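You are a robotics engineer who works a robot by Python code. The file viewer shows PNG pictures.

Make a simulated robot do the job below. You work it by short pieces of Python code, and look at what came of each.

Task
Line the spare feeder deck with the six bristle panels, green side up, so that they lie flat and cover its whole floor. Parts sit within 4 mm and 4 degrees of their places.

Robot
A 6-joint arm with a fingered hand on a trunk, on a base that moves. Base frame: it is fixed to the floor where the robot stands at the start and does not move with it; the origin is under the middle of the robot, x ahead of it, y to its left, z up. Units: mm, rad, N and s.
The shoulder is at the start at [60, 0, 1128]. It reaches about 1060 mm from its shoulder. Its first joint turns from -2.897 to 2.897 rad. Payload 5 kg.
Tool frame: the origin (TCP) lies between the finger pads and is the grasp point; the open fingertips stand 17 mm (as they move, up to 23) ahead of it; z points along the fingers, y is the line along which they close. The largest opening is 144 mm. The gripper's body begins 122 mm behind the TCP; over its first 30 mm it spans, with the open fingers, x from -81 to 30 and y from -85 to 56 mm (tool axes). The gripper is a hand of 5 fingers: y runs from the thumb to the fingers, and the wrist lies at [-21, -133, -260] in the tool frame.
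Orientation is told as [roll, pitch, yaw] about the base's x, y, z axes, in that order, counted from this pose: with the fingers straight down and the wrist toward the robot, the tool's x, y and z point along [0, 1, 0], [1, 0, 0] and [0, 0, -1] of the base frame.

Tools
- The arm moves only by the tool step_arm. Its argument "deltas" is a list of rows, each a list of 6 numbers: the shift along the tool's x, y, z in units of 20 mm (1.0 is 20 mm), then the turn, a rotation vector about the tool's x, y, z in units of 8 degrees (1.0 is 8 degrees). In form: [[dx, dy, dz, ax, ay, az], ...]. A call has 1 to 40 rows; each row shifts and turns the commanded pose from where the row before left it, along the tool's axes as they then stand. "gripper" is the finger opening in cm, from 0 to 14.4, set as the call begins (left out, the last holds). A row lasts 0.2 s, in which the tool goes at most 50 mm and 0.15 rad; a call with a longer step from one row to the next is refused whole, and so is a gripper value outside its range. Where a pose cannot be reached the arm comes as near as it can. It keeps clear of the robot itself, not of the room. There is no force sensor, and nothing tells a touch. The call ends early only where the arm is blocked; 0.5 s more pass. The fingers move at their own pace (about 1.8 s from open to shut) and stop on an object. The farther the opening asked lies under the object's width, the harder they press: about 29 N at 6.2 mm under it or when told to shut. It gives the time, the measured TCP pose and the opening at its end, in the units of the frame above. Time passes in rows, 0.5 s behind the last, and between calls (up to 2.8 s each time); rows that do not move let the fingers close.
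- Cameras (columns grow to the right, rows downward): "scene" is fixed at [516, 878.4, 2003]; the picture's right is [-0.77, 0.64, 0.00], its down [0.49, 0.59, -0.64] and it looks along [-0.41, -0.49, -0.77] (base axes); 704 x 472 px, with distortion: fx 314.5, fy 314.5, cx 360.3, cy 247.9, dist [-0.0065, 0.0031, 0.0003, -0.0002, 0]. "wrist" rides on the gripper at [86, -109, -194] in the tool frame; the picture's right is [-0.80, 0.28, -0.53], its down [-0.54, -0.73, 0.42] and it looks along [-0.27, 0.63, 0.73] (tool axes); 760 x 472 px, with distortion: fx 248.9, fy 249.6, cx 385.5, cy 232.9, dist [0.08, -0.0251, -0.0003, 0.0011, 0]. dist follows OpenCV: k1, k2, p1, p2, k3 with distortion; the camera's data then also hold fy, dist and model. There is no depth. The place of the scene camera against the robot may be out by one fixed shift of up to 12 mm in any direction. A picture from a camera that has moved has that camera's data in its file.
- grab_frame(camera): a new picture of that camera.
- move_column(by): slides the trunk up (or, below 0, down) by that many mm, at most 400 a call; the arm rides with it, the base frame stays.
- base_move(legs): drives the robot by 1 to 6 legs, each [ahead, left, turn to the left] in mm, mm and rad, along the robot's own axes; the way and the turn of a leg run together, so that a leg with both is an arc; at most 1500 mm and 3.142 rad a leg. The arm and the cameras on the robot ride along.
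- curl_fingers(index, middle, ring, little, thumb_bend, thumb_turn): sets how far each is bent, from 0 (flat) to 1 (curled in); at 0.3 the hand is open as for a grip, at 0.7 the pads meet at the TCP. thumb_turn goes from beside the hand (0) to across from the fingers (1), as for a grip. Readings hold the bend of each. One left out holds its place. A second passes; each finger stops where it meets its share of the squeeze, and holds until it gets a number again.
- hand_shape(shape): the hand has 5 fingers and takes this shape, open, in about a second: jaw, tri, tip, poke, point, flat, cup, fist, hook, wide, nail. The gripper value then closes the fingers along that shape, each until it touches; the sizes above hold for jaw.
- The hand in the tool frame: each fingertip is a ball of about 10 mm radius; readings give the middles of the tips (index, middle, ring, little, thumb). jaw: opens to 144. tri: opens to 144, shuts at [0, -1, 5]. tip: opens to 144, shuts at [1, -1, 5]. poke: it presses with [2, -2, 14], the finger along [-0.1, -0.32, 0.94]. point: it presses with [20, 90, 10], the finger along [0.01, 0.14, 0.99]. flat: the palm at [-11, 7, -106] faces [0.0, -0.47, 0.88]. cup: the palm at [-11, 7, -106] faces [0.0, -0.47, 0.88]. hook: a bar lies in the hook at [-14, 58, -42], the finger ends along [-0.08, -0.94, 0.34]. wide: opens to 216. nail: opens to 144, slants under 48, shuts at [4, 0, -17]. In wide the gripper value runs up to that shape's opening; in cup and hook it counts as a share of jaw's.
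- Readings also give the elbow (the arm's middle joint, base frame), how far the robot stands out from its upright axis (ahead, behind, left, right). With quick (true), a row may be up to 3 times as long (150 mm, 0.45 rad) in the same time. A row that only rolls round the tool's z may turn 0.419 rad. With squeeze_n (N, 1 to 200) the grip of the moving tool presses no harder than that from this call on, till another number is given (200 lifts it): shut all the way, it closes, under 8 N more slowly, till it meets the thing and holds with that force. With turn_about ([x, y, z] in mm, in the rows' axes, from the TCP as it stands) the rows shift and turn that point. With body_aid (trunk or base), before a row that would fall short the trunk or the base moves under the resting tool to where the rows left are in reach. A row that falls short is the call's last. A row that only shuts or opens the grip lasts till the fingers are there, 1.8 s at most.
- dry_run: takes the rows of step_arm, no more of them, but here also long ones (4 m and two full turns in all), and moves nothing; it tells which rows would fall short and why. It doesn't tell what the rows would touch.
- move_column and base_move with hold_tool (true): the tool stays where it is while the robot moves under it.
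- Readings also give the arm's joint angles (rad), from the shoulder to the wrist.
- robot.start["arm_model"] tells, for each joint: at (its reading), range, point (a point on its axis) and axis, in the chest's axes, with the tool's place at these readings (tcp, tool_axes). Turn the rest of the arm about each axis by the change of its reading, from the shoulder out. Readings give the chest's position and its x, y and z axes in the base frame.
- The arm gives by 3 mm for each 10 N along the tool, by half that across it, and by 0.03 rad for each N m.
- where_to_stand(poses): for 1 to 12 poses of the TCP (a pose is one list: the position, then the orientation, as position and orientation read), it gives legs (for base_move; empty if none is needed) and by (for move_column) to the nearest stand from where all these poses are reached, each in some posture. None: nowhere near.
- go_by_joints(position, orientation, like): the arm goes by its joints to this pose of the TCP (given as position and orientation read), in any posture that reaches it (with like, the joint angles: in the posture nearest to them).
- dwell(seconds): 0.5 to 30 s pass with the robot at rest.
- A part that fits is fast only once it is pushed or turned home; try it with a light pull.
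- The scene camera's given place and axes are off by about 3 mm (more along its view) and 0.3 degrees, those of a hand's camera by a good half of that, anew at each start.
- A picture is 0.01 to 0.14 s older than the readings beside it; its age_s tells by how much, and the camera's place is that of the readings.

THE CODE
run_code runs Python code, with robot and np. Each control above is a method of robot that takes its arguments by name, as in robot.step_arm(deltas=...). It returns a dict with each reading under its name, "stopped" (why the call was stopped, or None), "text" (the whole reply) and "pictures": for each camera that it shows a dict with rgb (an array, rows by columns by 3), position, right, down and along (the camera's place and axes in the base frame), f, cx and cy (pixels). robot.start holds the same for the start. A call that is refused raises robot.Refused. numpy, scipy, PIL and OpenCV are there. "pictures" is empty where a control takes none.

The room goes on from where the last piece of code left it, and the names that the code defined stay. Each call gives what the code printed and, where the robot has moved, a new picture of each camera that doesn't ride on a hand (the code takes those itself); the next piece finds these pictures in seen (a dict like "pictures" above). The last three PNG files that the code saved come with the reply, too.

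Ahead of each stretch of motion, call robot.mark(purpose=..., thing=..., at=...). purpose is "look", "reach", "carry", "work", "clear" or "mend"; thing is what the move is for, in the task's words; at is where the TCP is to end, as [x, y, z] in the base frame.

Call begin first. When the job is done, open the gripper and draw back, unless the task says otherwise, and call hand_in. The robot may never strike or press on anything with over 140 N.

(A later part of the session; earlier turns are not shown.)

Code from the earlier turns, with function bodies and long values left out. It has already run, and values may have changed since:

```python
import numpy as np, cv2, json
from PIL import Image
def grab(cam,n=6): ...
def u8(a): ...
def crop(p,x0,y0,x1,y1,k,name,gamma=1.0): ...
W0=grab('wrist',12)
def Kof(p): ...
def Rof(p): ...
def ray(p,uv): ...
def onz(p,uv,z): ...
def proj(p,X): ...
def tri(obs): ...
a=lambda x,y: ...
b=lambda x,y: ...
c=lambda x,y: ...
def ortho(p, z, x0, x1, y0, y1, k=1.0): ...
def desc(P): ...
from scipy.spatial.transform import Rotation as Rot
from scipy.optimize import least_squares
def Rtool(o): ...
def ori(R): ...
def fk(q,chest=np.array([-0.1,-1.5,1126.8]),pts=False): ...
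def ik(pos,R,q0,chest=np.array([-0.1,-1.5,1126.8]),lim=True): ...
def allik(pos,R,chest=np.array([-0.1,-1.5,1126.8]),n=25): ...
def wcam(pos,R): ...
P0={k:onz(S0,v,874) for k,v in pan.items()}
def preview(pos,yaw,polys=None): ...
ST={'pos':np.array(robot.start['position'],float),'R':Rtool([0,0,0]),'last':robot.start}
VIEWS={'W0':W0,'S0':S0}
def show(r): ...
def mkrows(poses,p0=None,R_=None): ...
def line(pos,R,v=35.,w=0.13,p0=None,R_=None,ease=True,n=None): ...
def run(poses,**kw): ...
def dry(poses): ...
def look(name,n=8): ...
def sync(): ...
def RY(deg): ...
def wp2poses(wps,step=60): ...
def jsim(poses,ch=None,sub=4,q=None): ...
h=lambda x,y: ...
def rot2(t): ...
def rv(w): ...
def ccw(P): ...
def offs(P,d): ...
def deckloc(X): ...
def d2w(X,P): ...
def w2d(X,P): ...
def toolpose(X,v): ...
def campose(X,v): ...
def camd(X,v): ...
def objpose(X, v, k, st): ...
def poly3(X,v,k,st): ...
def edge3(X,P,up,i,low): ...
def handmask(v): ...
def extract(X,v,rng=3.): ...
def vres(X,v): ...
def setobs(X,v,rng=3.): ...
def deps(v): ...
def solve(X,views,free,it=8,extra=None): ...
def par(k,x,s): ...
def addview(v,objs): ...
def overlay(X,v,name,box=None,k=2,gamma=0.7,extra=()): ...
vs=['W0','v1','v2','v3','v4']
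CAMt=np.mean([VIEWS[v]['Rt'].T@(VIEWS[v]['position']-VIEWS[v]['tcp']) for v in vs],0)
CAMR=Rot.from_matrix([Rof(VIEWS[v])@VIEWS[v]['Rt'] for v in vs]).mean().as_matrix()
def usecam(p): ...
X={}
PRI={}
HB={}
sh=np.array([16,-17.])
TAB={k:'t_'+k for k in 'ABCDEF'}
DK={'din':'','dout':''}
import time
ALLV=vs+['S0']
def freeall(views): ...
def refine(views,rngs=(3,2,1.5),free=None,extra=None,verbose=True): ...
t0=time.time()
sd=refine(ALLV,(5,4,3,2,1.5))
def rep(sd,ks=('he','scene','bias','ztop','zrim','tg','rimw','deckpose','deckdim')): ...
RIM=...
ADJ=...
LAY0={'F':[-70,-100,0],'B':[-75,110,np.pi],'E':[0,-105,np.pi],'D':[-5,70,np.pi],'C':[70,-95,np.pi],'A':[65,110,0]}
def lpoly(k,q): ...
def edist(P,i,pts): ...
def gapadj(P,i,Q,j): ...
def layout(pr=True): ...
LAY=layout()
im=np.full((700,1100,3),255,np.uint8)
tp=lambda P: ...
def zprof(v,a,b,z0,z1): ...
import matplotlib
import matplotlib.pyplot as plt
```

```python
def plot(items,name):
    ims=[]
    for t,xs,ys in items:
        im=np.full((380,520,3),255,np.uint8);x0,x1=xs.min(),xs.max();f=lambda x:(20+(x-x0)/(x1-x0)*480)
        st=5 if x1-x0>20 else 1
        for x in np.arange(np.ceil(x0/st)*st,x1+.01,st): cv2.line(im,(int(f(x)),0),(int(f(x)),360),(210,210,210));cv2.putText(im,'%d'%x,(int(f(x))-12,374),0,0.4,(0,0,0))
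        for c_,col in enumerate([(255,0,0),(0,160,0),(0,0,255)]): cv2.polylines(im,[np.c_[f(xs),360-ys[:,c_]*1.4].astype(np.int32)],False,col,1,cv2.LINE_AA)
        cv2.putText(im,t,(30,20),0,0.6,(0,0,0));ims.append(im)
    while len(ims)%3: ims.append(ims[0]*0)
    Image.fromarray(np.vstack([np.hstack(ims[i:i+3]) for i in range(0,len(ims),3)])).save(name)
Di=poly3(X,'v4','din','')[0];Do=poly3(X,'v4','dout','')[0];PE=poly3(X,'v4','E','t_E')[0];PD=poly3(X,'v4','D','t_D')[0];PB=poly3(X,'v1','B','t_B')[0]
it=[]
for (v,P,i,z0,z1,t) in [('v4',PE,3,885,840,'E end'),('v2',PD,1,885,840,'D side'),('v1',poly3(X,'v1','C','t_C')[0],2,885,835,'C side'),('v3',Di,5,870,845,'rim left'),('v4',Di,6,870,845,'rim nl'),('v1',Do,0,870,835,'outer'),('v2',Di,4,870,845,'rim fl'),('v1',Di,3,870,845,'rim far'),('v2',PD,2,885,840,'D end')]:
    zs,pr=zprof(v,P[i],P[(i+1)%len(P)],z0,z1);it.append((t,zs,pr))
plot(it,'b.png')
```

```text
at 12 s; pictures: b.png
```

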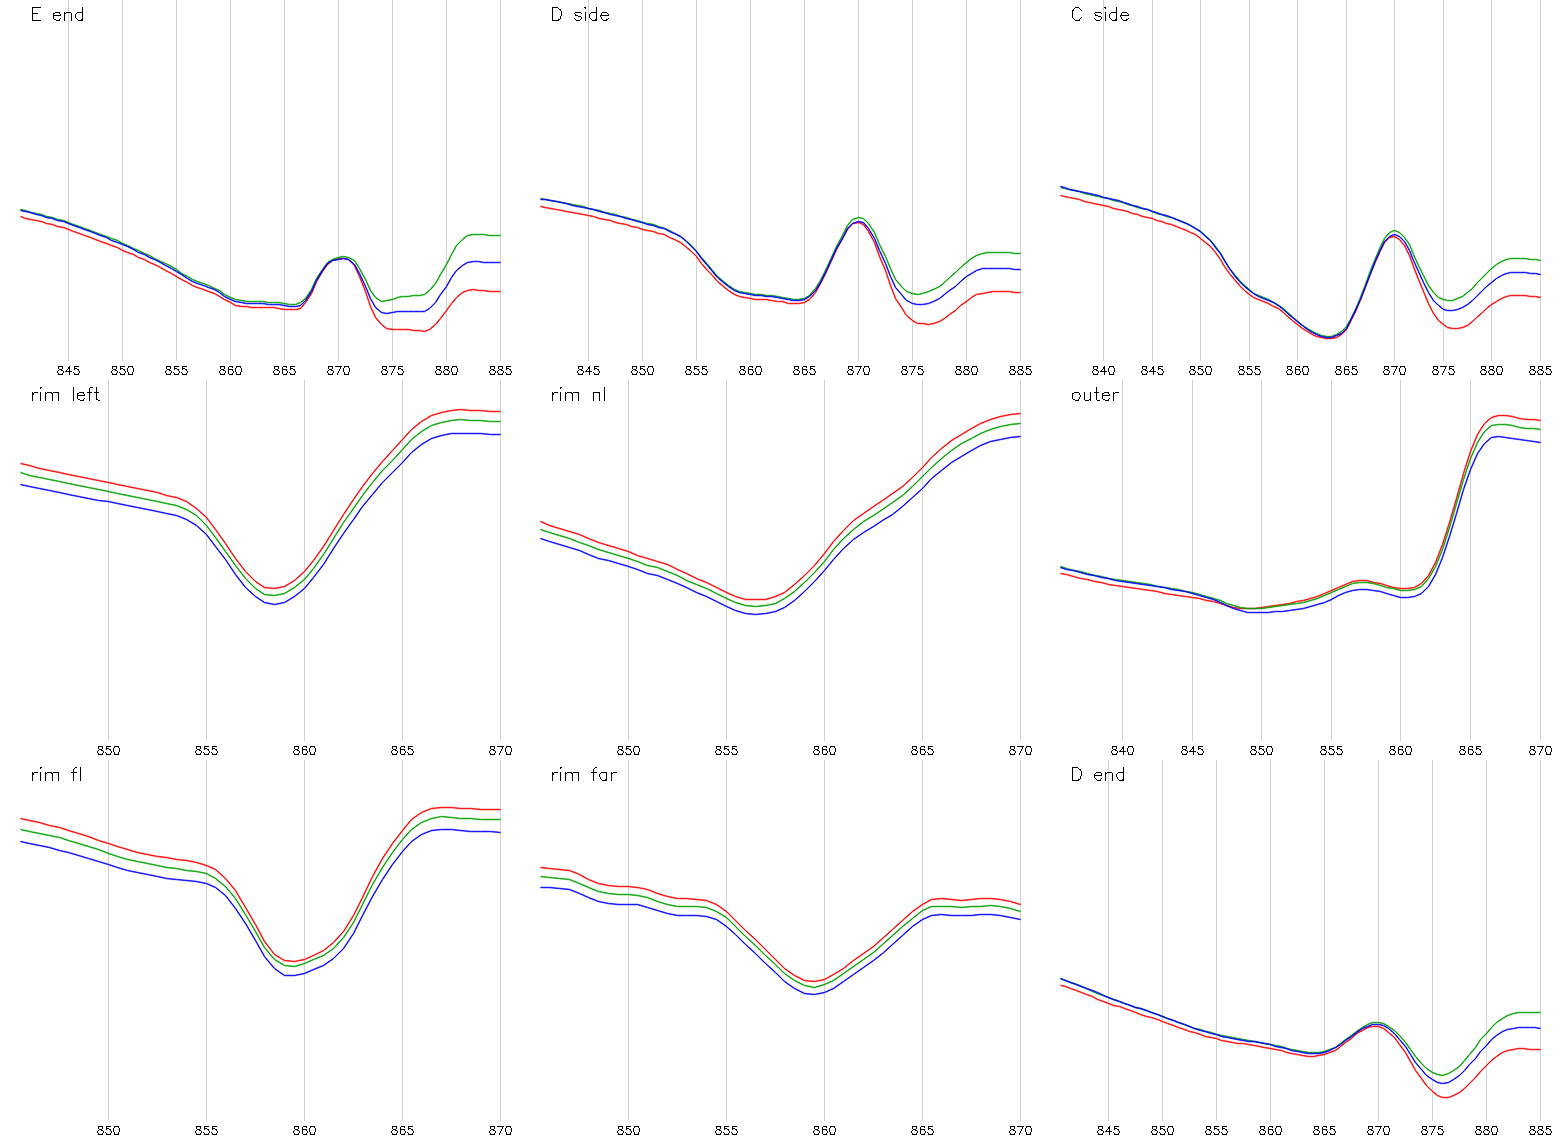

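```python
par('tg',[7],0.15);par('zpl',[869],10)
sd=refine(ALLV,(1.5,));rep(sd)
def tipover(v,name):
    p=VIEWS[v];c=dict(p);he=X['he'];c['position']=CAMt+he[:3];c['right'],c['down'],c['along']=CAMR@rv(he[3:]).T
    x0,y0,x1,y1=325,200,455,390;k=6
    im=u8(cv2.resize(255*(np.clip(p['rgb'][y0:y1,x0:x1],0,255)/255)**.6,None,fx=k,fy=k,interpolation=cv2.INTER_CUBIC)).copy()
    for i in(0,1,4):
        t=p['tips'][i];d=t-c['position'];d/=np.linalg.norm(d);u=np.cross(d,[0,0,1]);u/=np.linalg.norm(u);w=np.cross(d,u);an=np.linspace(0,6.29,40)[:,None]
        uv=proj(c,t+10*(u*np.cos(an)+w*np.sin(an)))
        cv2.polylines(im,[np.round(((uv-[x0,y0]+.5)*k-.5)).astype(np.int32)],True,(255,255,0),1,cv2.LINE_AA)
    Image.fromarray(im).save(name)
tipover('v4','a.png')
print('wall foot',onz(camd(X,'v2'),[h(420,10),h(600,170),h(830,368)],847.5))
```

```text
W0 53 med 0.10 rms 0.23 [ 0.42 -0.14  0.46 -0.01 -0.14  0.01]
v1 66 med 0.12 rms 0.33 [-0.38 -0.11 -0.21  0.04  0.   -0.04]
v2 99 med 0.10 rms 0.26 [-0.23  0.69 -0.32 -0.02  0.09 -0.  ]
v3 82 med 0.10 rms 0.20 [-0.16 -0.45 -0.36 -0.09  0.03  0.02]
v4 86 med 0.13 rms 0.24 [0.22 0.11 0.39 0.   0.05 0.02]
S0 41 med 0.12 rms 0.19 
he [ 0.2858 -0.3751  0.082   0.0014 -0.0028 -0.0002] +- [1.4799 1.4837 1.6754 0.0016 0.0012 0.0018]
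scene [ 7.8035 -7.8561  1.7433 -0.005  -0.0057  0.0015] +- [5.4897 4.0083 6.1999 0.0034 0.0041 0.0024]
bias [ 0.36 -0.29  0.16 -0.06] +- [0.09 0.09 0.08 0.08]
ztop [879.23] +- [1.92]
zrim [864.21] +- [1.87]
tg [6.95] +- [0.15]
rimw [10.73] +- [0.1]
deckpose [ 416.9339 -114.4797   -0.0476] +- [1.5744 1.5493 0.0019]
deckdim [101.06 171.06  50.74  20.91  42.76  30.56] +- [0.25 0.39 0.19 0.35 0.24 0.2 ]
wall foot [[ 801.53   83.91  847.5 ]
 [ 787.34  -97.35  847.5 ]
 [ 770.24 -398.92  847.5 ]]
at 12 s; pictures: a.png
```

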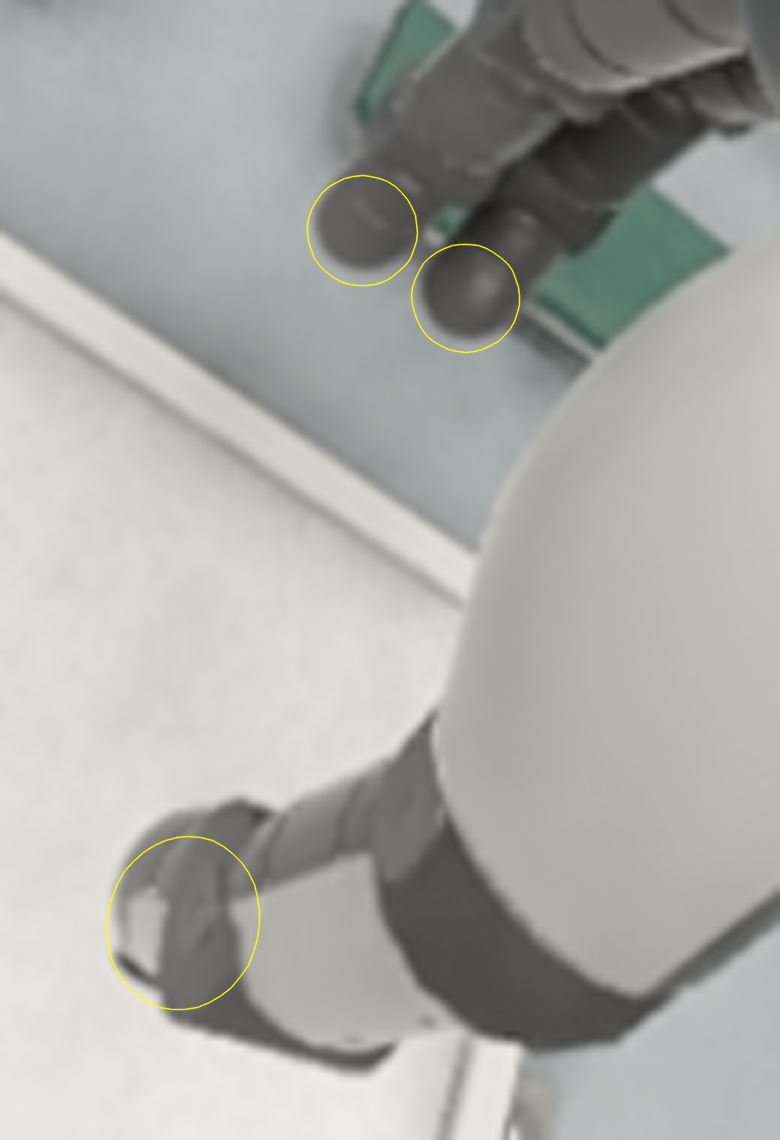

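```python
def centroid(P):
    x,y=P[:,0],P[:,1];c=x*np.roll(y,-1)-y*np.roll(x,-1)
    return np.array([np.sum((x+np.roll(x,-1))*c),np.sum((y+np.roll(y,-1))*c)])/(3*c.sum())
SIDE={'A':(2,4),'B':(3,1),'C':(2,4),'D':(1,3),'E':(2,0),'F':(1,4)}  # (edge toward robot, edge toward wall) as they lie at the start
def grasppose(k,yaw0,wf=0.75,shift=0.):
    P=poly3(X,'v1',k,'t_'+k)[0][:,:2];ns=[]
    for i in SIDE[k]:
        e=P[(i+1)%len(P)]-P[i];ns.append(np.arctan(-e[0]/e[1]))
    fi=1 if yaw0==0 else 0
    an=wf*ns[fi]+(1-wf)*ns[1-fi];u=np.array([np.cos(an),np.sin(an)]);c=centroid(P)+shift*np.array([-u[1],u[0]])
    d=[-edist(P,i,[c])[0] for i in SIDE[k]]
    return c+u*(d[1]-d[0])/2,yaw0+np.degrees(an),d[0]+d[1]
def setfit(v):
    ST['pos'],ST['R']=toolpose(X,v)
CUR=dict(TAB)
def see(v,objs=None,rngs=(4,2.5,1.5),free=(),mask=None):
    p=look(v);usecam(p);addview(v,objs or {**DK,**CUR})
    if mask: p['xmask']=mask
    sd=refine([v],rngs,free=['v_'+v]+list(free));return sd
setfit('v4')
g,yw,wd=grasppose('C',0);print(g,yw,wd)
robot.mark(purpose='reach',thing='bristle panel C',at=[g[0],g[1],881])
pp=line([g[0]-5,g[1]-10,925],RY(yw),v=42)
if 'every row' in dry(pp)['text']:
    r=run(pp,gripper=9.0)
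    see('v6');overlay(X,'v6','o.png')
```

```text
[ 633.43 -269.25] -3.98568666612772 66.22175877255813
every row is in reach
fingertips at the last pose, as now bent (base frame): [[685.0, -272.0, 920.0], [684.0, -297.0, 920.0], [615.0, -314.0, 1005.0], [613.0, -330.0, 1014.0], [568.0, -276.0, 922.0]]
t 14.4 stop None pos [625.6, -280.4, 927.7] ori [-0.006, 0.0, -0.065] gap 89.4
  q [0.593, 0.209, 0.0, 1.611, 0.192, 0.92, -1.0] chest [0.2, -0.6, 914.6] base [-0.3, 1.5, -0.001]
  tips [[12.4, 55.5, 6.2], [-12.5, 55.3, 5.9], [-34.6, -10.0, -77.4], [-51.7, -11.3, -88.2], [0.6, -55.8, 4.8]] bend [0.45, 0.45, 0.95, 0.96, 0.45, 0.99]
  cmd [ 628.43 -279.25  925.  ] err [-2.83 -1.15  2.7 ] rot err deg [-0.34  0.02  0.26]
v6 45 med 0.08 rms 0.30 [-0.96  1.74 -1.31  0.02  0.02  0.02]
at 14 s; pictures: scene, v6.png, o.png
```

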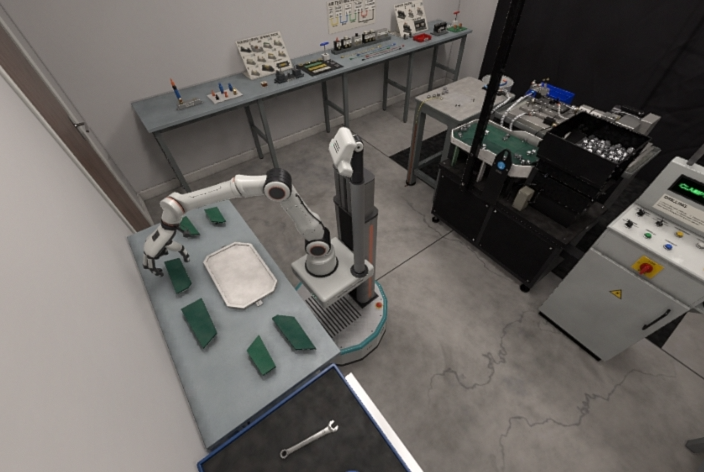

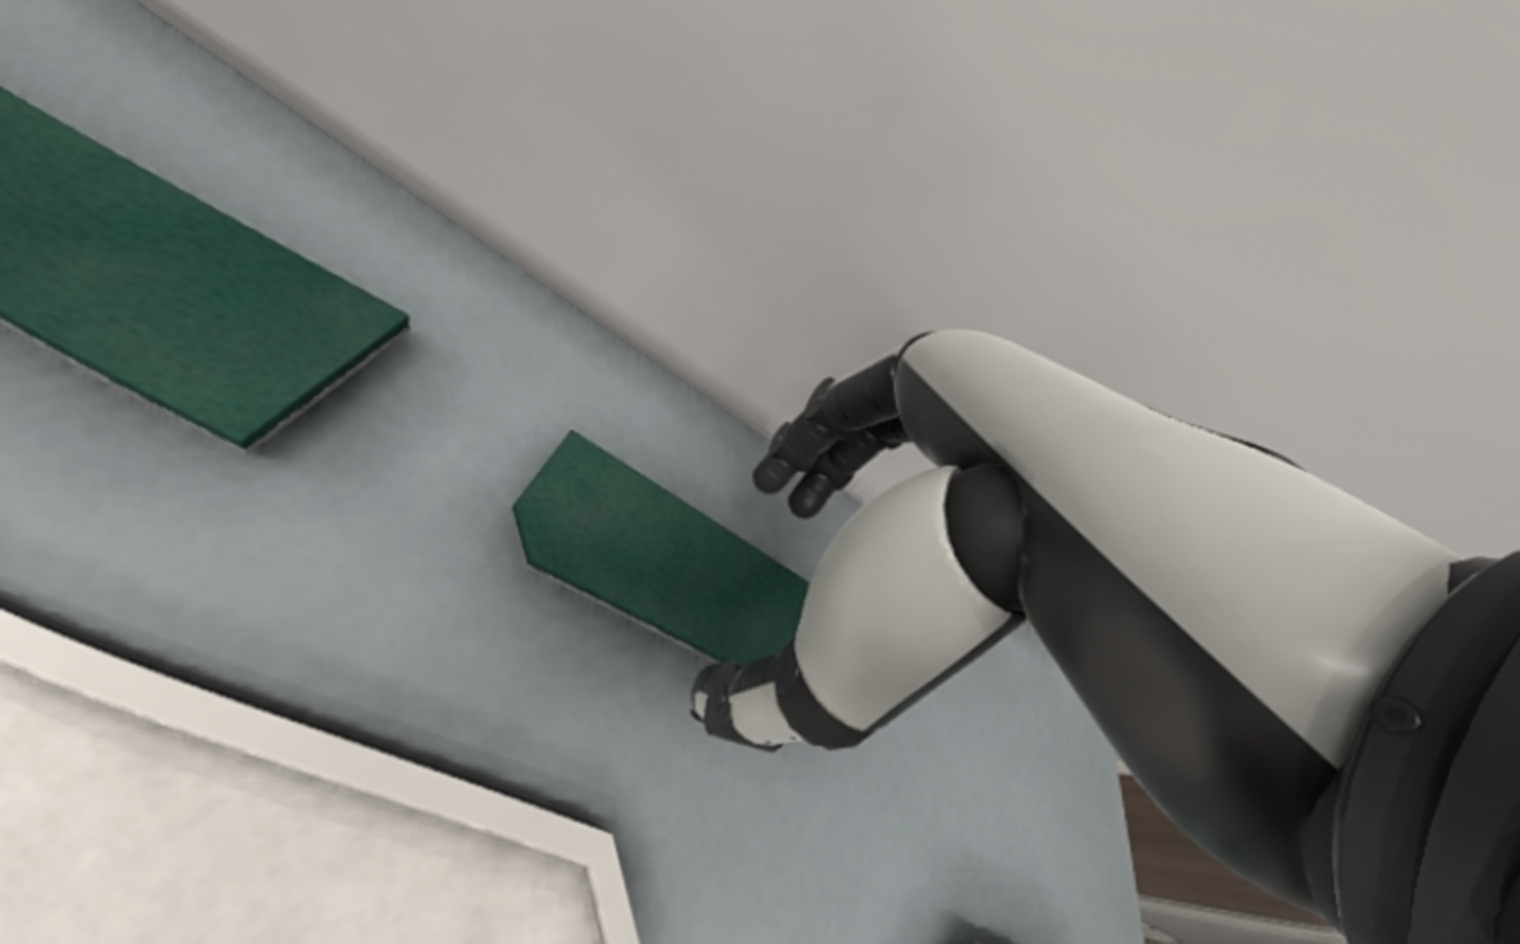

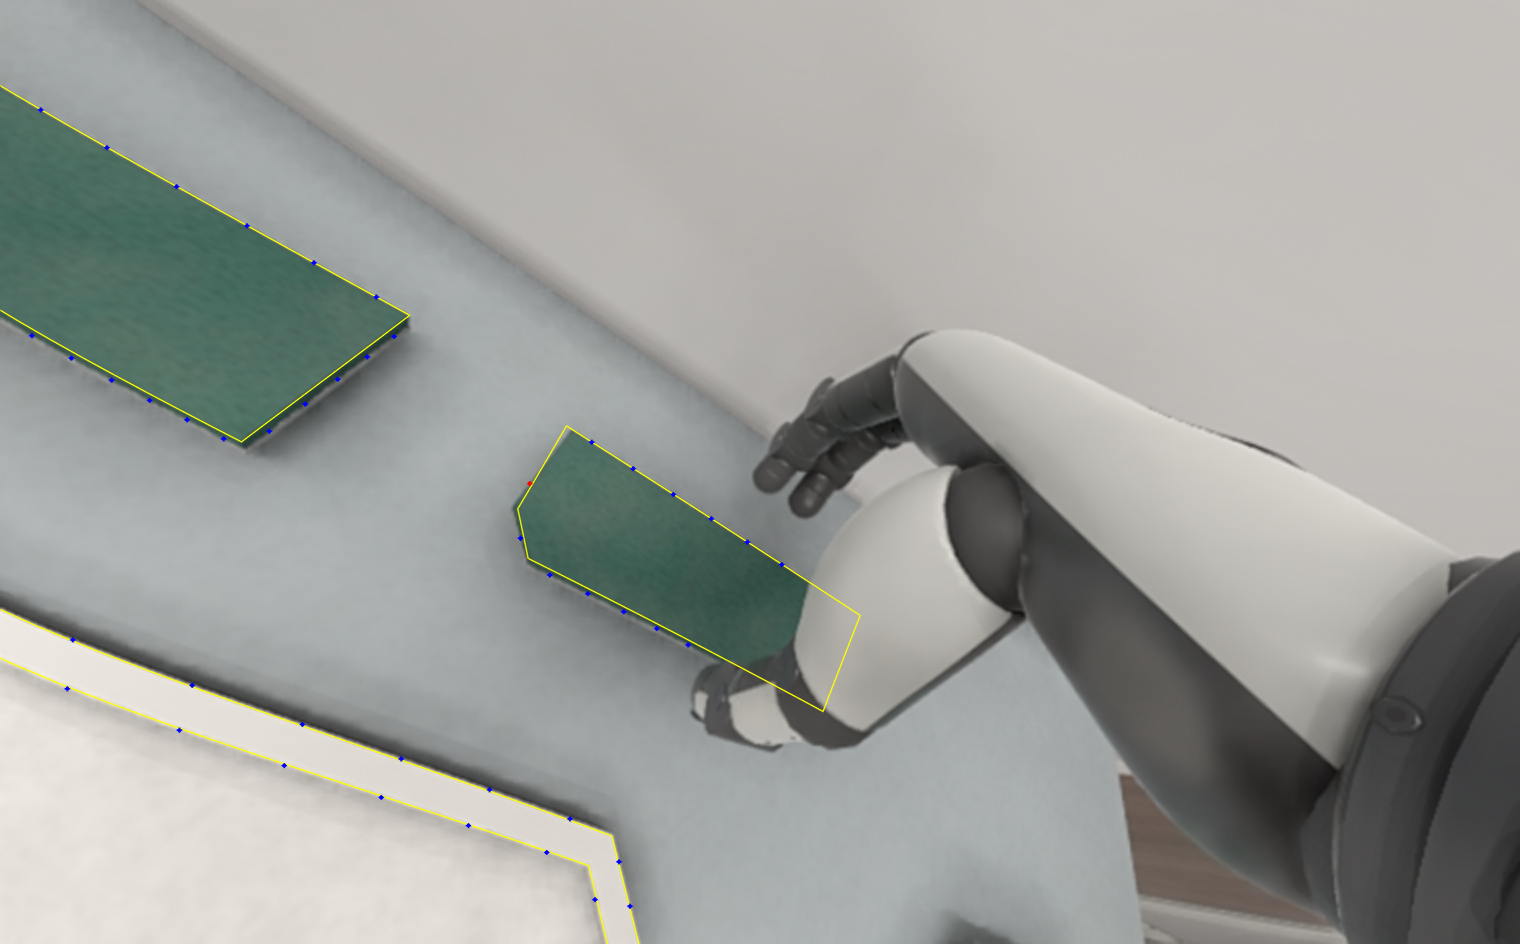

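```python
for k in 'ABCDEF': par('L_'+k,LAY[k],[10,10,.2])
par('gaps',[1.6,1.1],1)
def layres(X):
    D=deckloc(X);Ps={k:X['s_'+k].reshape(-1,2)@rot2(X['L_'+k][2]).T+X['L_'+k][:2] for k in 'ABCDEF'};r=[]
    for k,i,j in RIM:
        P=Ps[k];r+=list(-edist(D,j,[P[i],P[(i+1)%len(P)]])-X['gaps'][0])
    for k,i,k2,j in ADJ: r+=list(gapadj(Ps[k],i,Ps[k2],j)[0]-X['gaps'][1])
    return np.array(r)/0.25
LDEP={'deckdim','gaps'}|{'s_'+k for k in 'ABCDEF'}|{'L_'+k for k in 'ABCDEF'}
def globalfit(views,rngs=(2.5,1.5),verbose=True):
    fr=sorted(set(freeall(views))|LDEP)
    sd=refine(views,rngs,free=fr,extra=[(layres,LDEP,False)],verbose=verbose);rep(sd,('he','bias','ztop','zrim','zpl','rimw','deckpose','deckdim','gaps'));print('lay rms',np.sqrt(np.mean(layres(X)**2))*.25);return sd
ALLV.append('v6');sd=globalfit(ALLV,(3,2,1.5))
overlay(X,'v6','o.png',box=(230,190,450,380),k=6)
```

```text
W0 53 med 0.09 rms 0.23 [ 0.36 -0.11  0.44 -0.   -0.13  0.01]
v1 65 med 0.11 rms 0.36 [-0.41 -0.33 -0.19  0.03 -0.01 -0.05]
v2 98 med 0.12 rms 0.28 [-0.08  0.33 -0.13 -0.02  0.08 -0.01]
v3 85 med 0.12 rms 0.25 [ 0.12 -0.66 -0.07 -0.1   0.03  0.01]
v4 87 med 0.13 rms 0.27 [ 0.51 -0.18  0.64  0.01  0.04  0.02]
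S0 41 med 0.12 rms 0.21 
v6 46 med 0.04 rms 0.11 [-0.67  1.12 -0.73 -0.   -0.    0.  ]
he [ 0.3746 -0.7535  0.0842  0.0007 -0.0029  0.0007] +- [1.3859 1.3869 1.675  0.0014 0.0011 0.0016]
bias [ 0.29 -0.27  0.18 -0.07] +- [0.09 0.08 0.06 0.07]
ztop [879.4] +- [1.86]
zrim [864.41] +- [1.82]
zpl [869.] +- [10.]
rimw [10.97] +- [0.09]
deckpose [ 417.1316 -114.8178   -0.0483] +- [1.4312 1.419  0.0017]
deckdim [100.96 170.9   50.63  20.79  42.61  30.52] +- [0.21 0.33 0.18 0.28 0.22 0.19]
gaps [1.51 1.45] +- [0.48 0.52]
lay rms 0.02024760185590093
at 14 s; pictures: o.png
```

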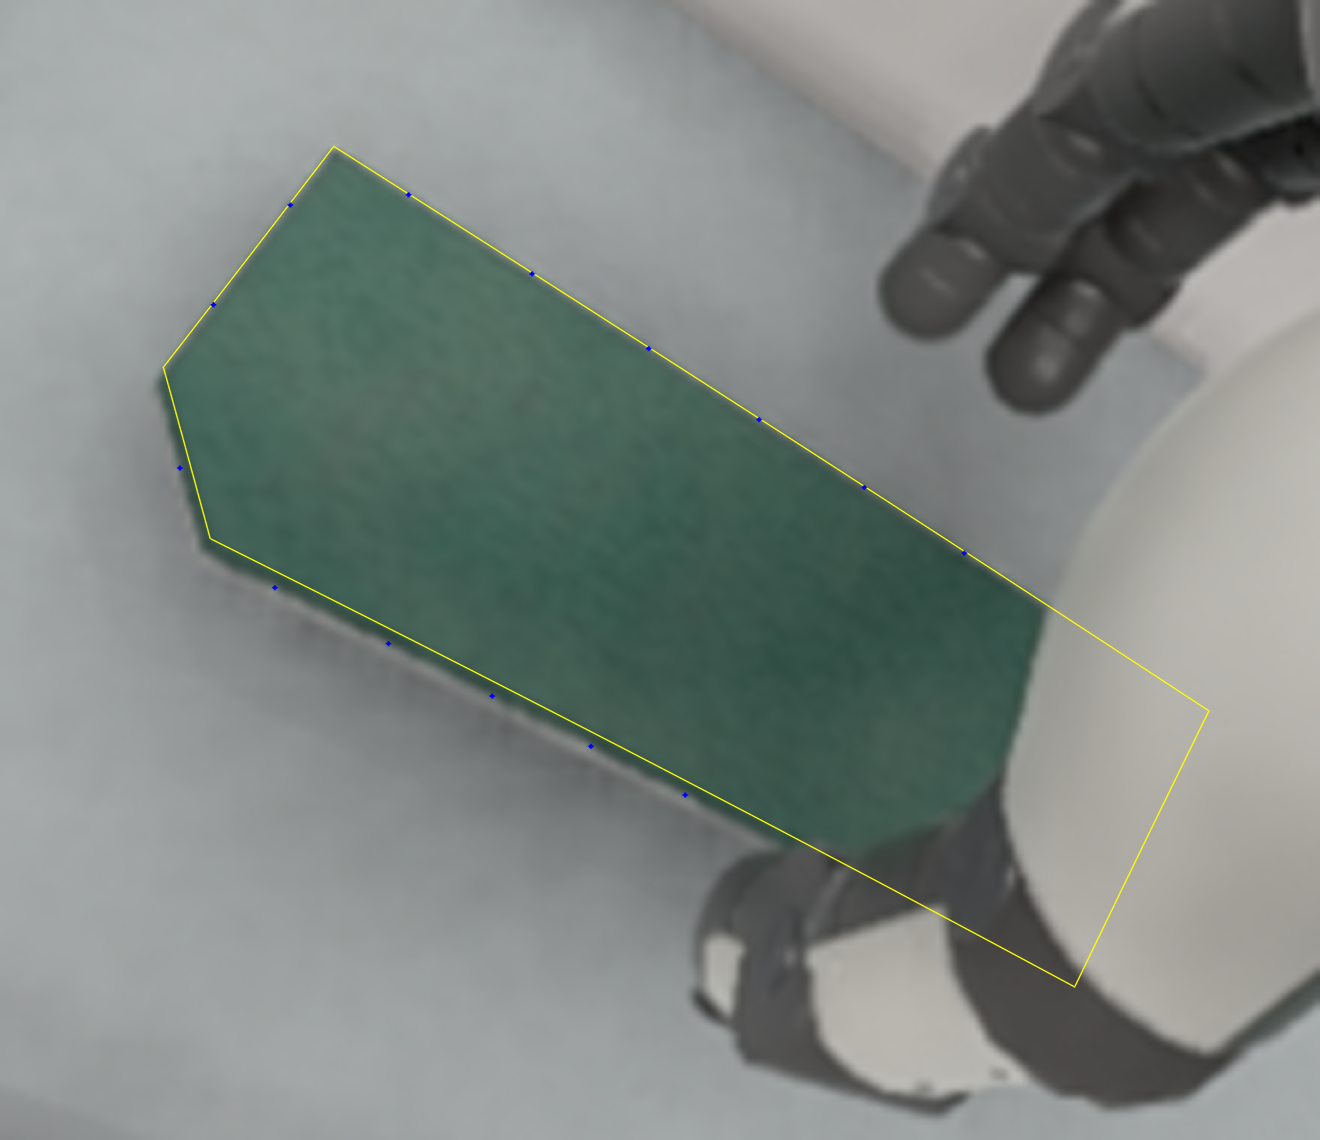

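```python
setfit('v6');print(ST['pos'],np.degrees(ori(ST['R'])))
g,yw,wd=grasppose('C',0);print(g,yw,wd)
zg=X['ztop'][0]+2
pp=line([g[0],g[1],905],RY(yw),n=1);pp+=line([g[0],g[1],zg],RY(yw),n=2,p0=pp[-1][0],R_=pp[-1][1])
r=run(pp)
see('v7');t,R=toolpose(X,'v7');print('fit',t,np.degrees(ori(R)))
def tipsw(v):
    t,R=toolpose(X,v);return VIEWS[v]['tips'][[0,1,4]]@R.T+t
print(tipsw('v7'))
overlay(X,'v7','o.png',box=(200,160,470,400),k=5)
```

```text
[ 626.35 -279.79  927.62] [-0.42  0.08 -3.71]
[ 633.73 -269.91] -4.018729420689784 66.59526959093236
t 15.5 stop None pos [634.8, -269.2, 881.6] ori [0.002, 0.001, -0.073] gap 89.4
  q [0.567, 0.243, 0.0, 1.686, 0.264, 0.794, -0.99] chest [0.3, -0.6, 914.6] base [-0.3, 1.5, -0.001]
  tips [[12.4, 55.5, 6.2], [-12.5, 55.3, 5.9], [-34.6, -10.0, -77.4], [-51.7, -11.3, -88.2], [0.6, -55.8, 4.8]] bend [0.45, 0.45, 0.95, 0.96, 0.45, 0.99]
  cmd [ 633.73 -269.91  881.4 ] err [1.07 0.71 0.2 ] rot err deg [ 0.12  0.05 -0.16]
v7 45 med 0.04 rms 0.22 [ 0.92  0.11 -0.1   0.02 -0.05 -0.01]
fit [ 635.54 -268.38  880.68] [ 0.1   0.1  -4.26]
[[ 691.8  -260.13  874.41]
 [ 689.75 -284.94  874.66]
 [ 579.94 -263.63  875.97]]
at 15 s; pictures: scene, v7.png, o.png
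```

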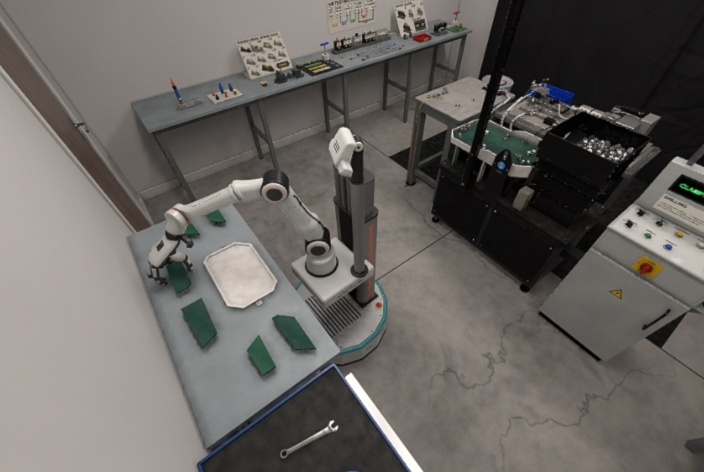

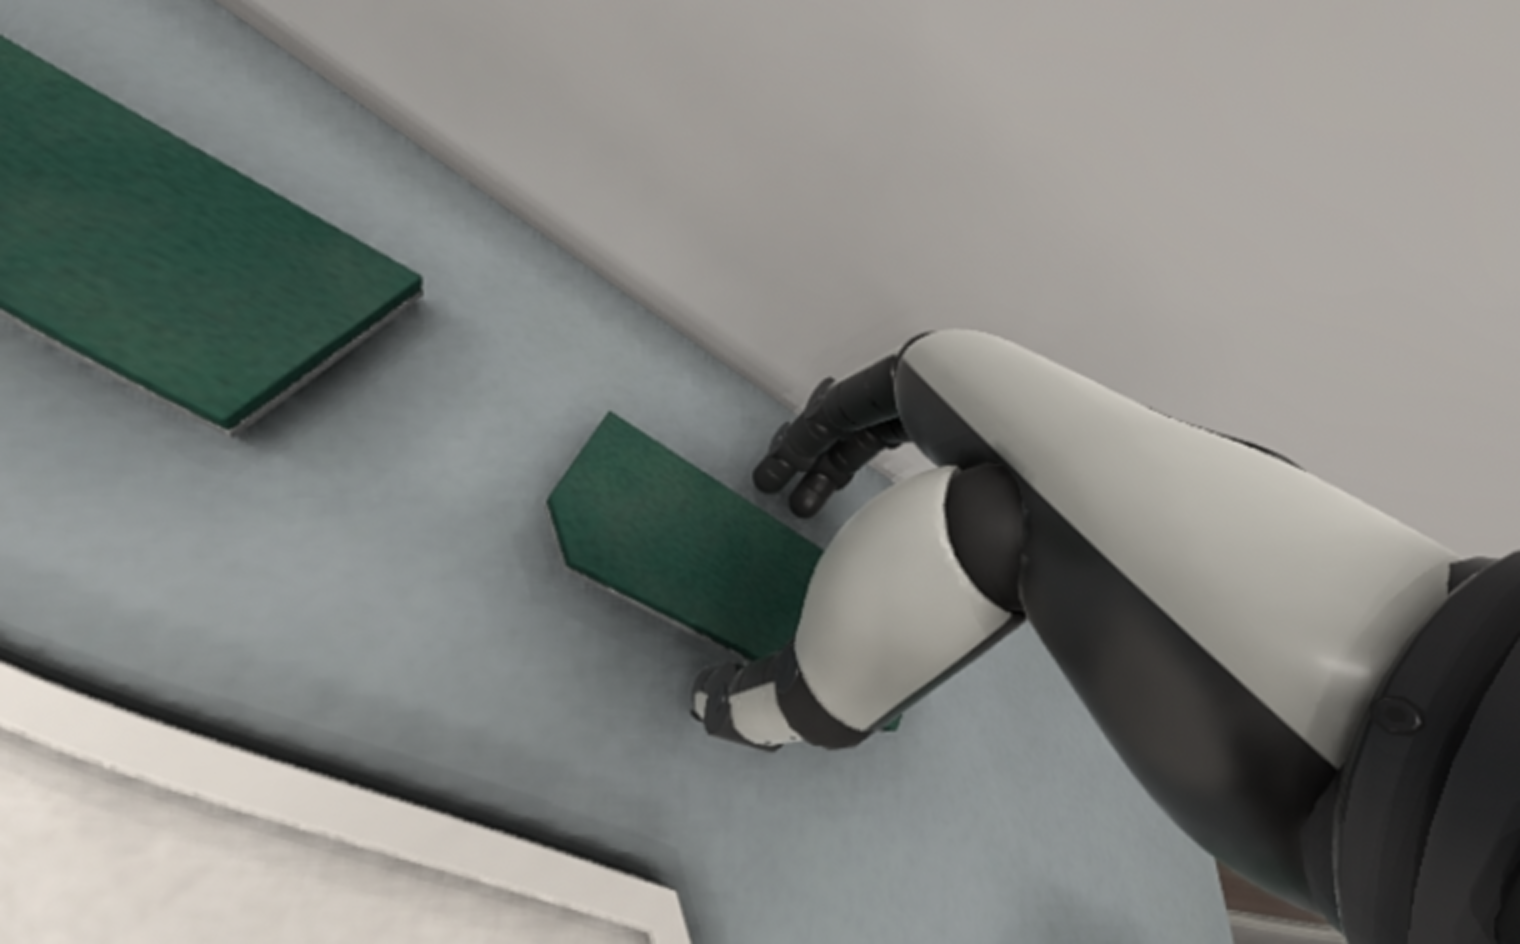

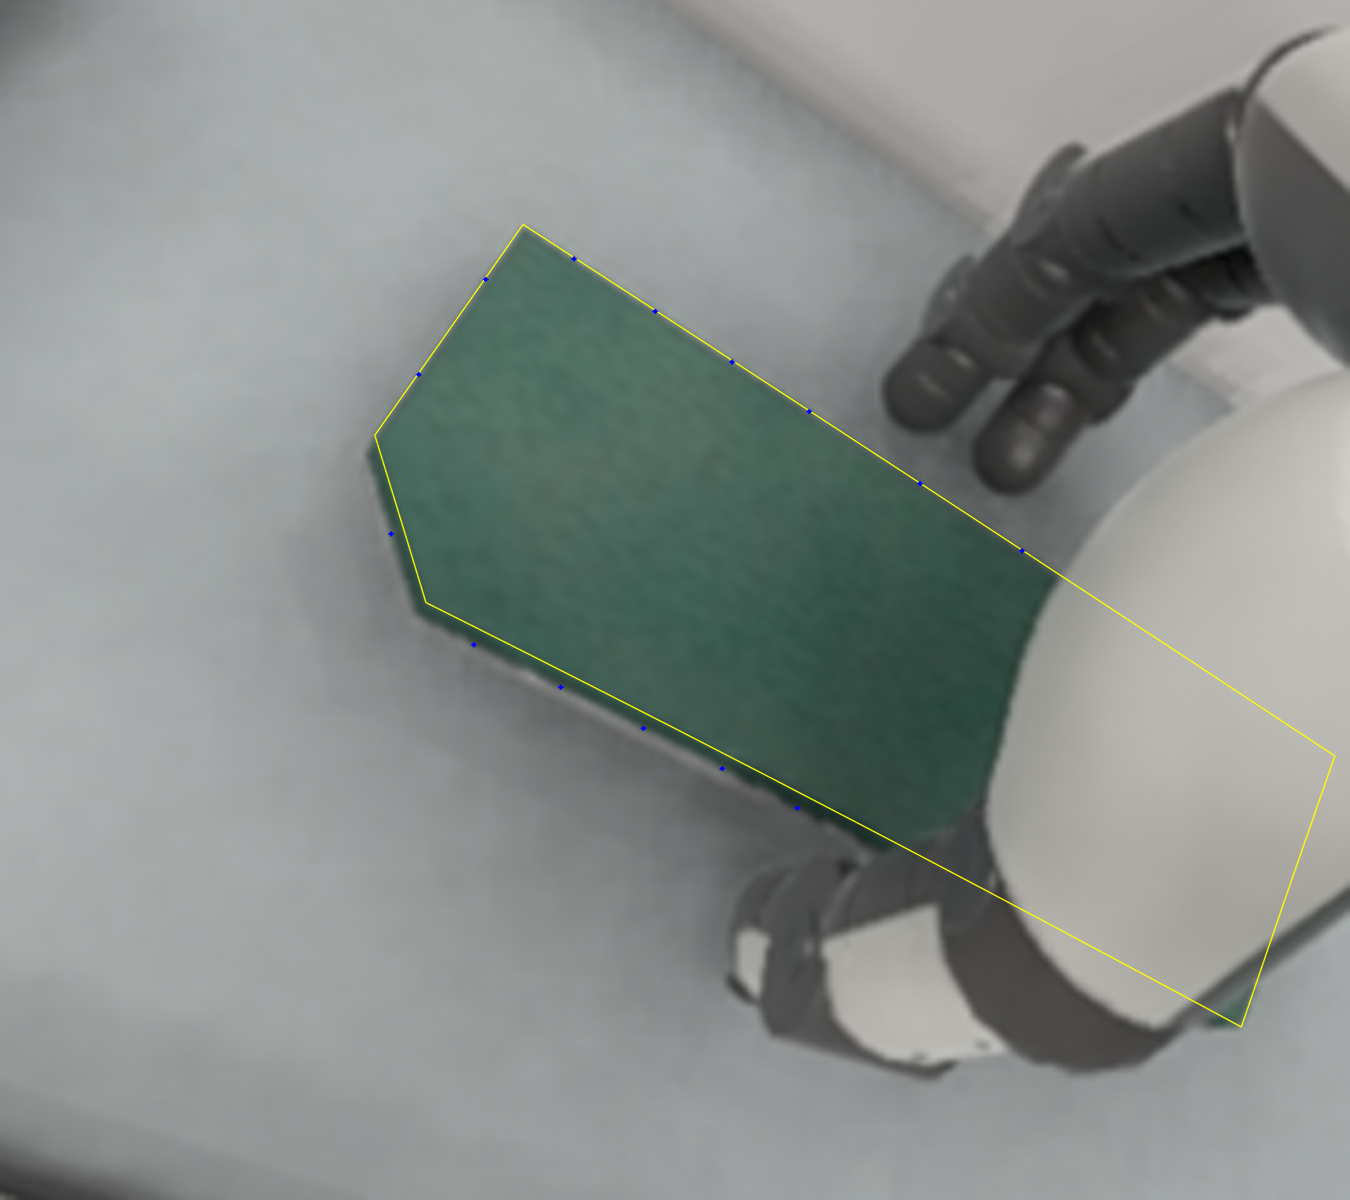

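```python
ALLV.append('v7');setfit('v7')
pp=[(np.array([g[0]+0.7,g[1]+0.7,zg]),ST['R'])]*6
r=run(pp,gripper=0,squeeze_n=12)
def handstate(k,v,name,st0):
    # new in-hand state for panel k, started from its state st0 and the tool pose of view v
    t,R=toolpose(X,v);pt,pR=objpose(X,v,k,st0)
    HB[name]=R.T@pR;par(name,np.r_[R.T@(pt-t),0,0,0],[3,3,1.5,.03,.03,.05])
p=look('v8');usecam(p);addview('v8',{**DK,**{k:s for k,s in CUR.items() if k!='C'}});refine(['v8'],(3,1.5),free=['v_v8'])
handstate('C','v8','h_C1','t_C');VIEWS['v8']['objs']['C']='h_C1'
sd=refine(['v8'],(4,2.5,1.5),free=['v_v8','h_C1'])
print(X['h_C1'][:3],np.degrees(X['h_C1'][3:]),PRI['h_C1'][0][:3],sd['h_C1'][:3],np.degrees(sd['h_C1'][3:]))
print(poly3(X,'v8','C','h_C1')[0]-poly3(X,'v8','C','t_C')[0]);print(tipsw('v8'))
overlay(X,'v8','o.png',box=(200,160,470,400),k=5)
```

```text
t 17.1 stop None pos [632.9, -270.1, 881.0] ori [0.0, 0.001, -0.073] gap 61.6
  q [0.571, 0.241, 0.0, 1.688, 0.267, 0.794, -0.993] chest [0.3, -0.6, 914.5] base [-0.3, 1.5, -0.001]
  tips [[11.6, 39.7, 6.4], [-12.9, 39.4, 5.9], [-34.4, -10.2, -81.5], [-51.3, -11.6, -90.3], [-1.0, -44.8, 3.9]] bend [0.53, 0.53, 0.97, 0.98, 0.53, 1.0]
  cmd [ 634.43 -269.21  881.4 ] err [-1.53 -0.89 -0.4 ] rot err deg [-0.11 -0.03  0.08]
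v8 31 med 0.08 rms 0.24 [-0.41  0.61  0.09 -0.01  0.02 -0.08]
v8 41 med 0.07 rms 0.21 [-0.41  0.61  0.09 -0.01  0.03 -0.08]
[18.17 -5.26  1.38] [ 0.03 -0.11 -0.2 ] [18.16 -6.31  1.45] [0.23 0.55 1.3 ] [0.92 0.96 0.52]
[[ 0.77  0.09 -0.1 ]
 [ 0.76 -0.08 -0.07]
 [ 0.83 -0.15 -0.03]
 [ 1.4  -0.18  0.29]
 [ 1.48  0.03  0.3 ]]
[[ 674.51 -260.99  874.43]
 [ 672.39 -285.4   874.9 ]
 [ 589.31 -267.3   876.94]]
at 17 s; pictures: scene, v8.png, o.png
```

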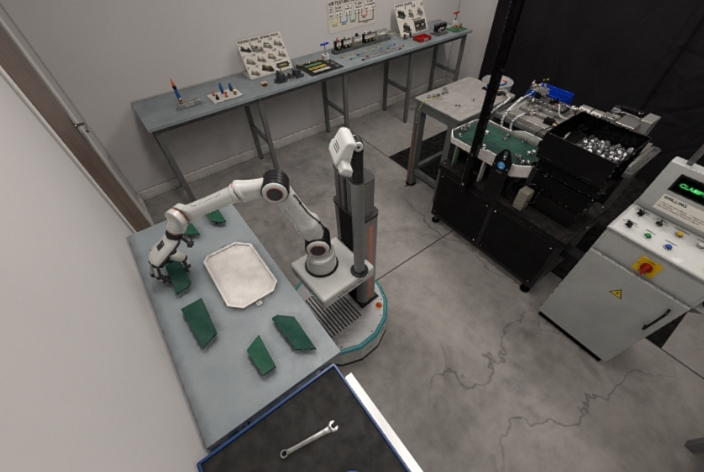

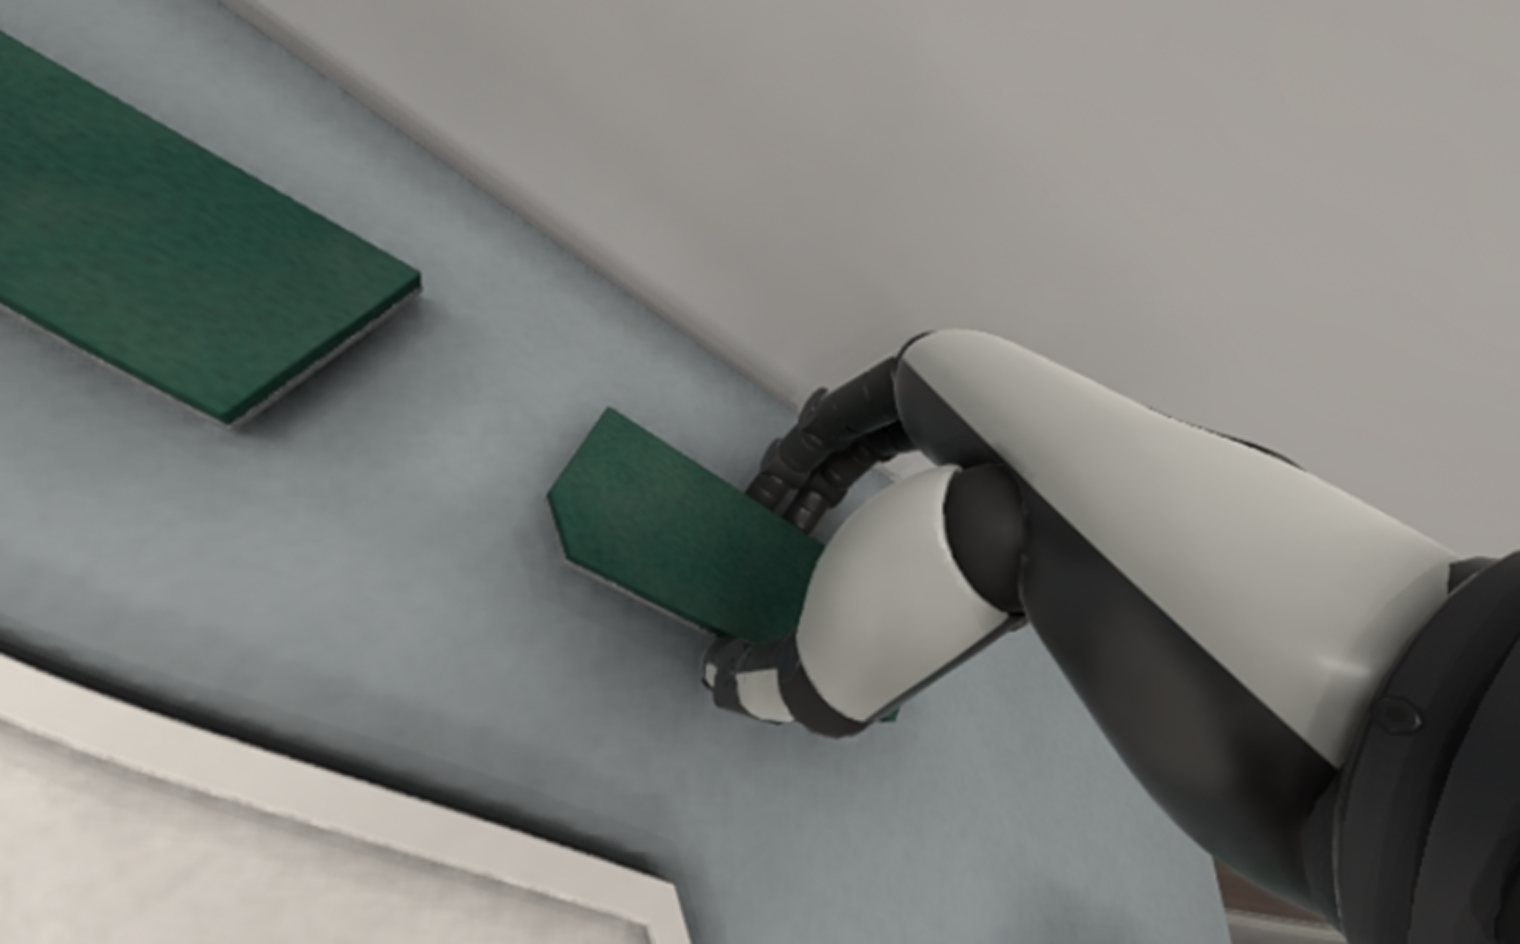

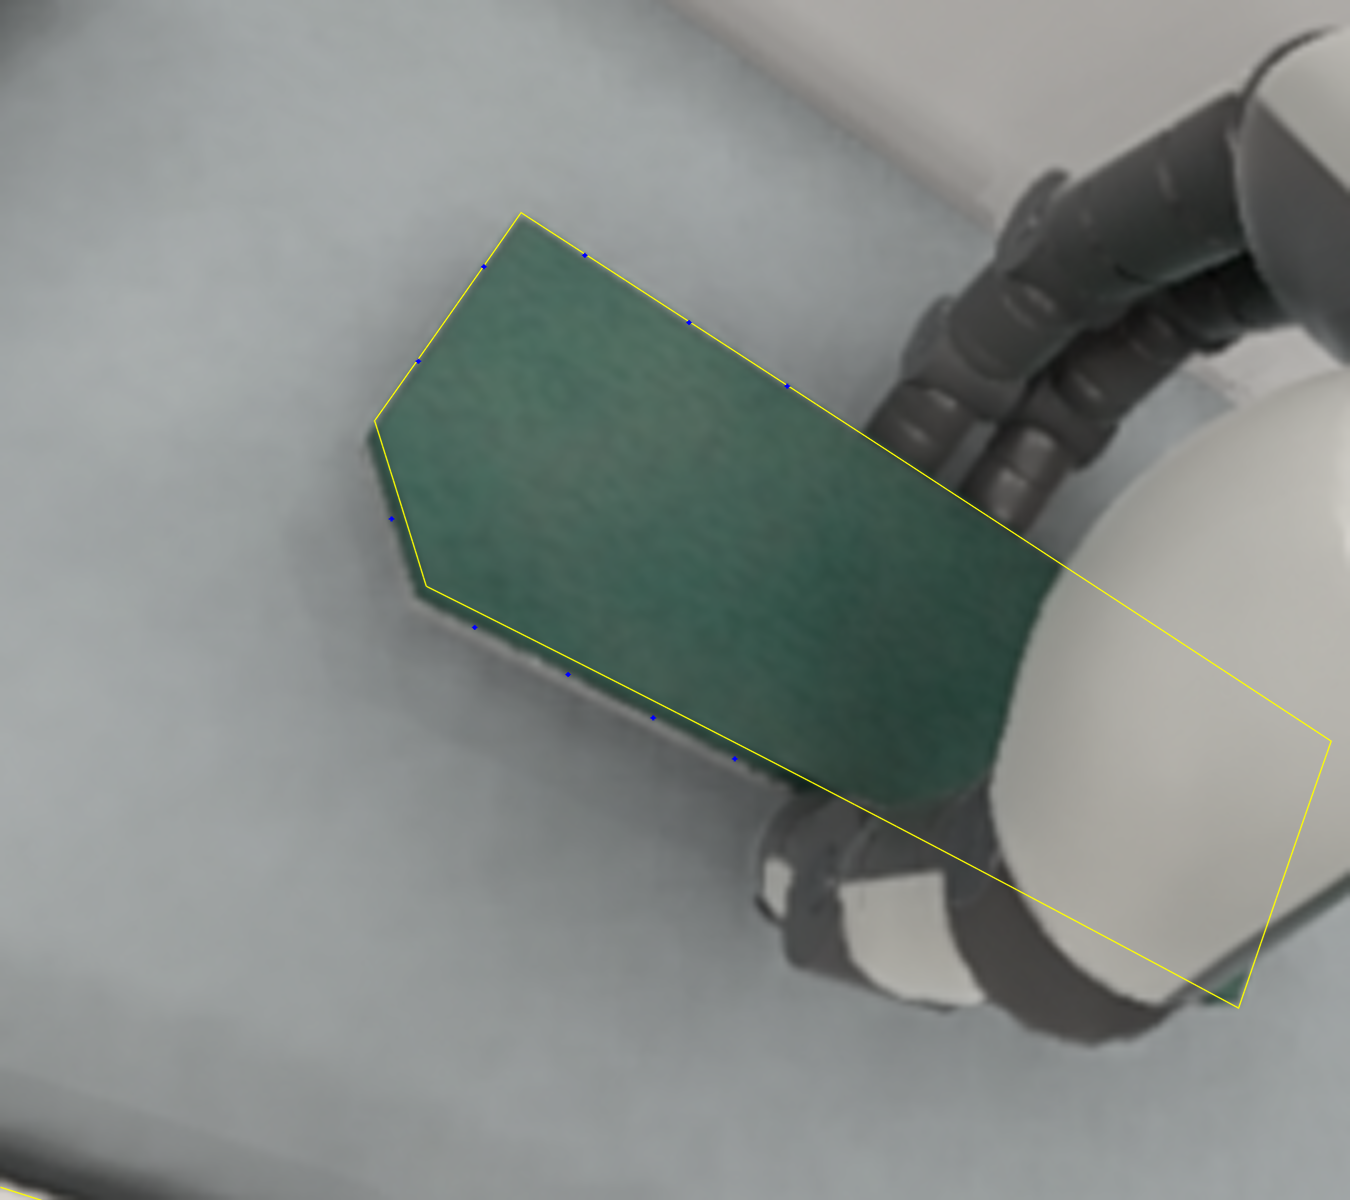

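```python
setfit('v8');ALLV.append('v8')
def placepose(k,hst,tilt=(0,0),dz=0.,dxy=(0,0),dth=0.,pivot=None,lay=None):
    # tool pose that puts panel k (held as hst) at its place; tilt = turns (deg) about the deck's x and y axes through pivot (deck coords, on the floor)
    q=np.array(X['L_'+k] if lay is None else lay);th=X['deckpose'][2];Rd=rv([0,0,th])
    pR=rv([0,0,q[2]+np.radians(dth)]);pt=np.r_[q[:2]+dxy,X['zpl'][0]]
    if pivot is not None:
        Rt=rv(np.radians([tilt[0],tilt[1],0]));pv=np.r_[np.array(pivot)+dxy,X['zpl'][0]-12];pt=pv+Rt@(pt-pv);pR=Rt@pR
    pt=Rd@pt+np.r_[X['deckpose'][:2],dz];pR=Rd@pR
    hq=X[hst];R=pR@(rv(hq[3:])@HB[hst]).T
    return pt-R@hq[:3],R
X['zpl'][0]=X['zrim'][0]+5
tp_,Rp=placepose('C','h_C1');print(tp_,np.degrees(ori(Rp)))
robot.mark(purpose='carry',thing='bristle panel C',at=[float(x) for x in tp_+[0,0,4]])
p0=ST['pos'].copy()
pp=[(p0+[0,0,d],ST['R']) for d in(5,16,32)]+[(p0+[-8,2,45],ST['R'])]
r=run(pp)
CUR['C']='h_C2';HB['h_C2']=HB['h_C1'];par('h_C2',X['h_C1'],[1,1,1,.03,.03,.03])
sd=see('v9',free=['h_C2']);print(X['h_C2'][:3],np.degrees(X['h_C2'][3:]))
overlay(X,'v9','o.png',box=(200,160,470,400),k=5)
```

```text
[ 480.57 -188.4   870.72] [  0.19  -0.01 175.58]
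t 18.3 stop None pos [625.6, -268.4, 926.1] ori [0.001, -0.004, -0.072] gap 60.6
  q [0.578, 0.192, 0.0, 1.641, 0.195, 0.897, -0.97] chest [0.0, -0.6, 914.5] base [-0.3, 1.5, -0.001]
  tips [[12.7, 39.1, 6.0], [-12.2, 39.1, 5.2], [-34.9, -7.2, -93.0], [-52.3, -8.3, -100.1], [-1.0, -44.8, 3.9]] bend [0.54, 0.54, 1.0, 1.0, 0.53, 1.0]
  cmd [ 626.06 -267.62  925.83] err [-0.46 -0.78  0.27] rot err deg [-0.05 -0.24  0.12]
v9 42 med 0.05 rms 0.12 [-0.02 -0.65  0.58 -0.    0.01 -0.06]
[18.17 -5.43  1.5 ] [ 0.05 -0.46 -0.45]
at 18 s; pictures: scene, v9.png, o.png
```

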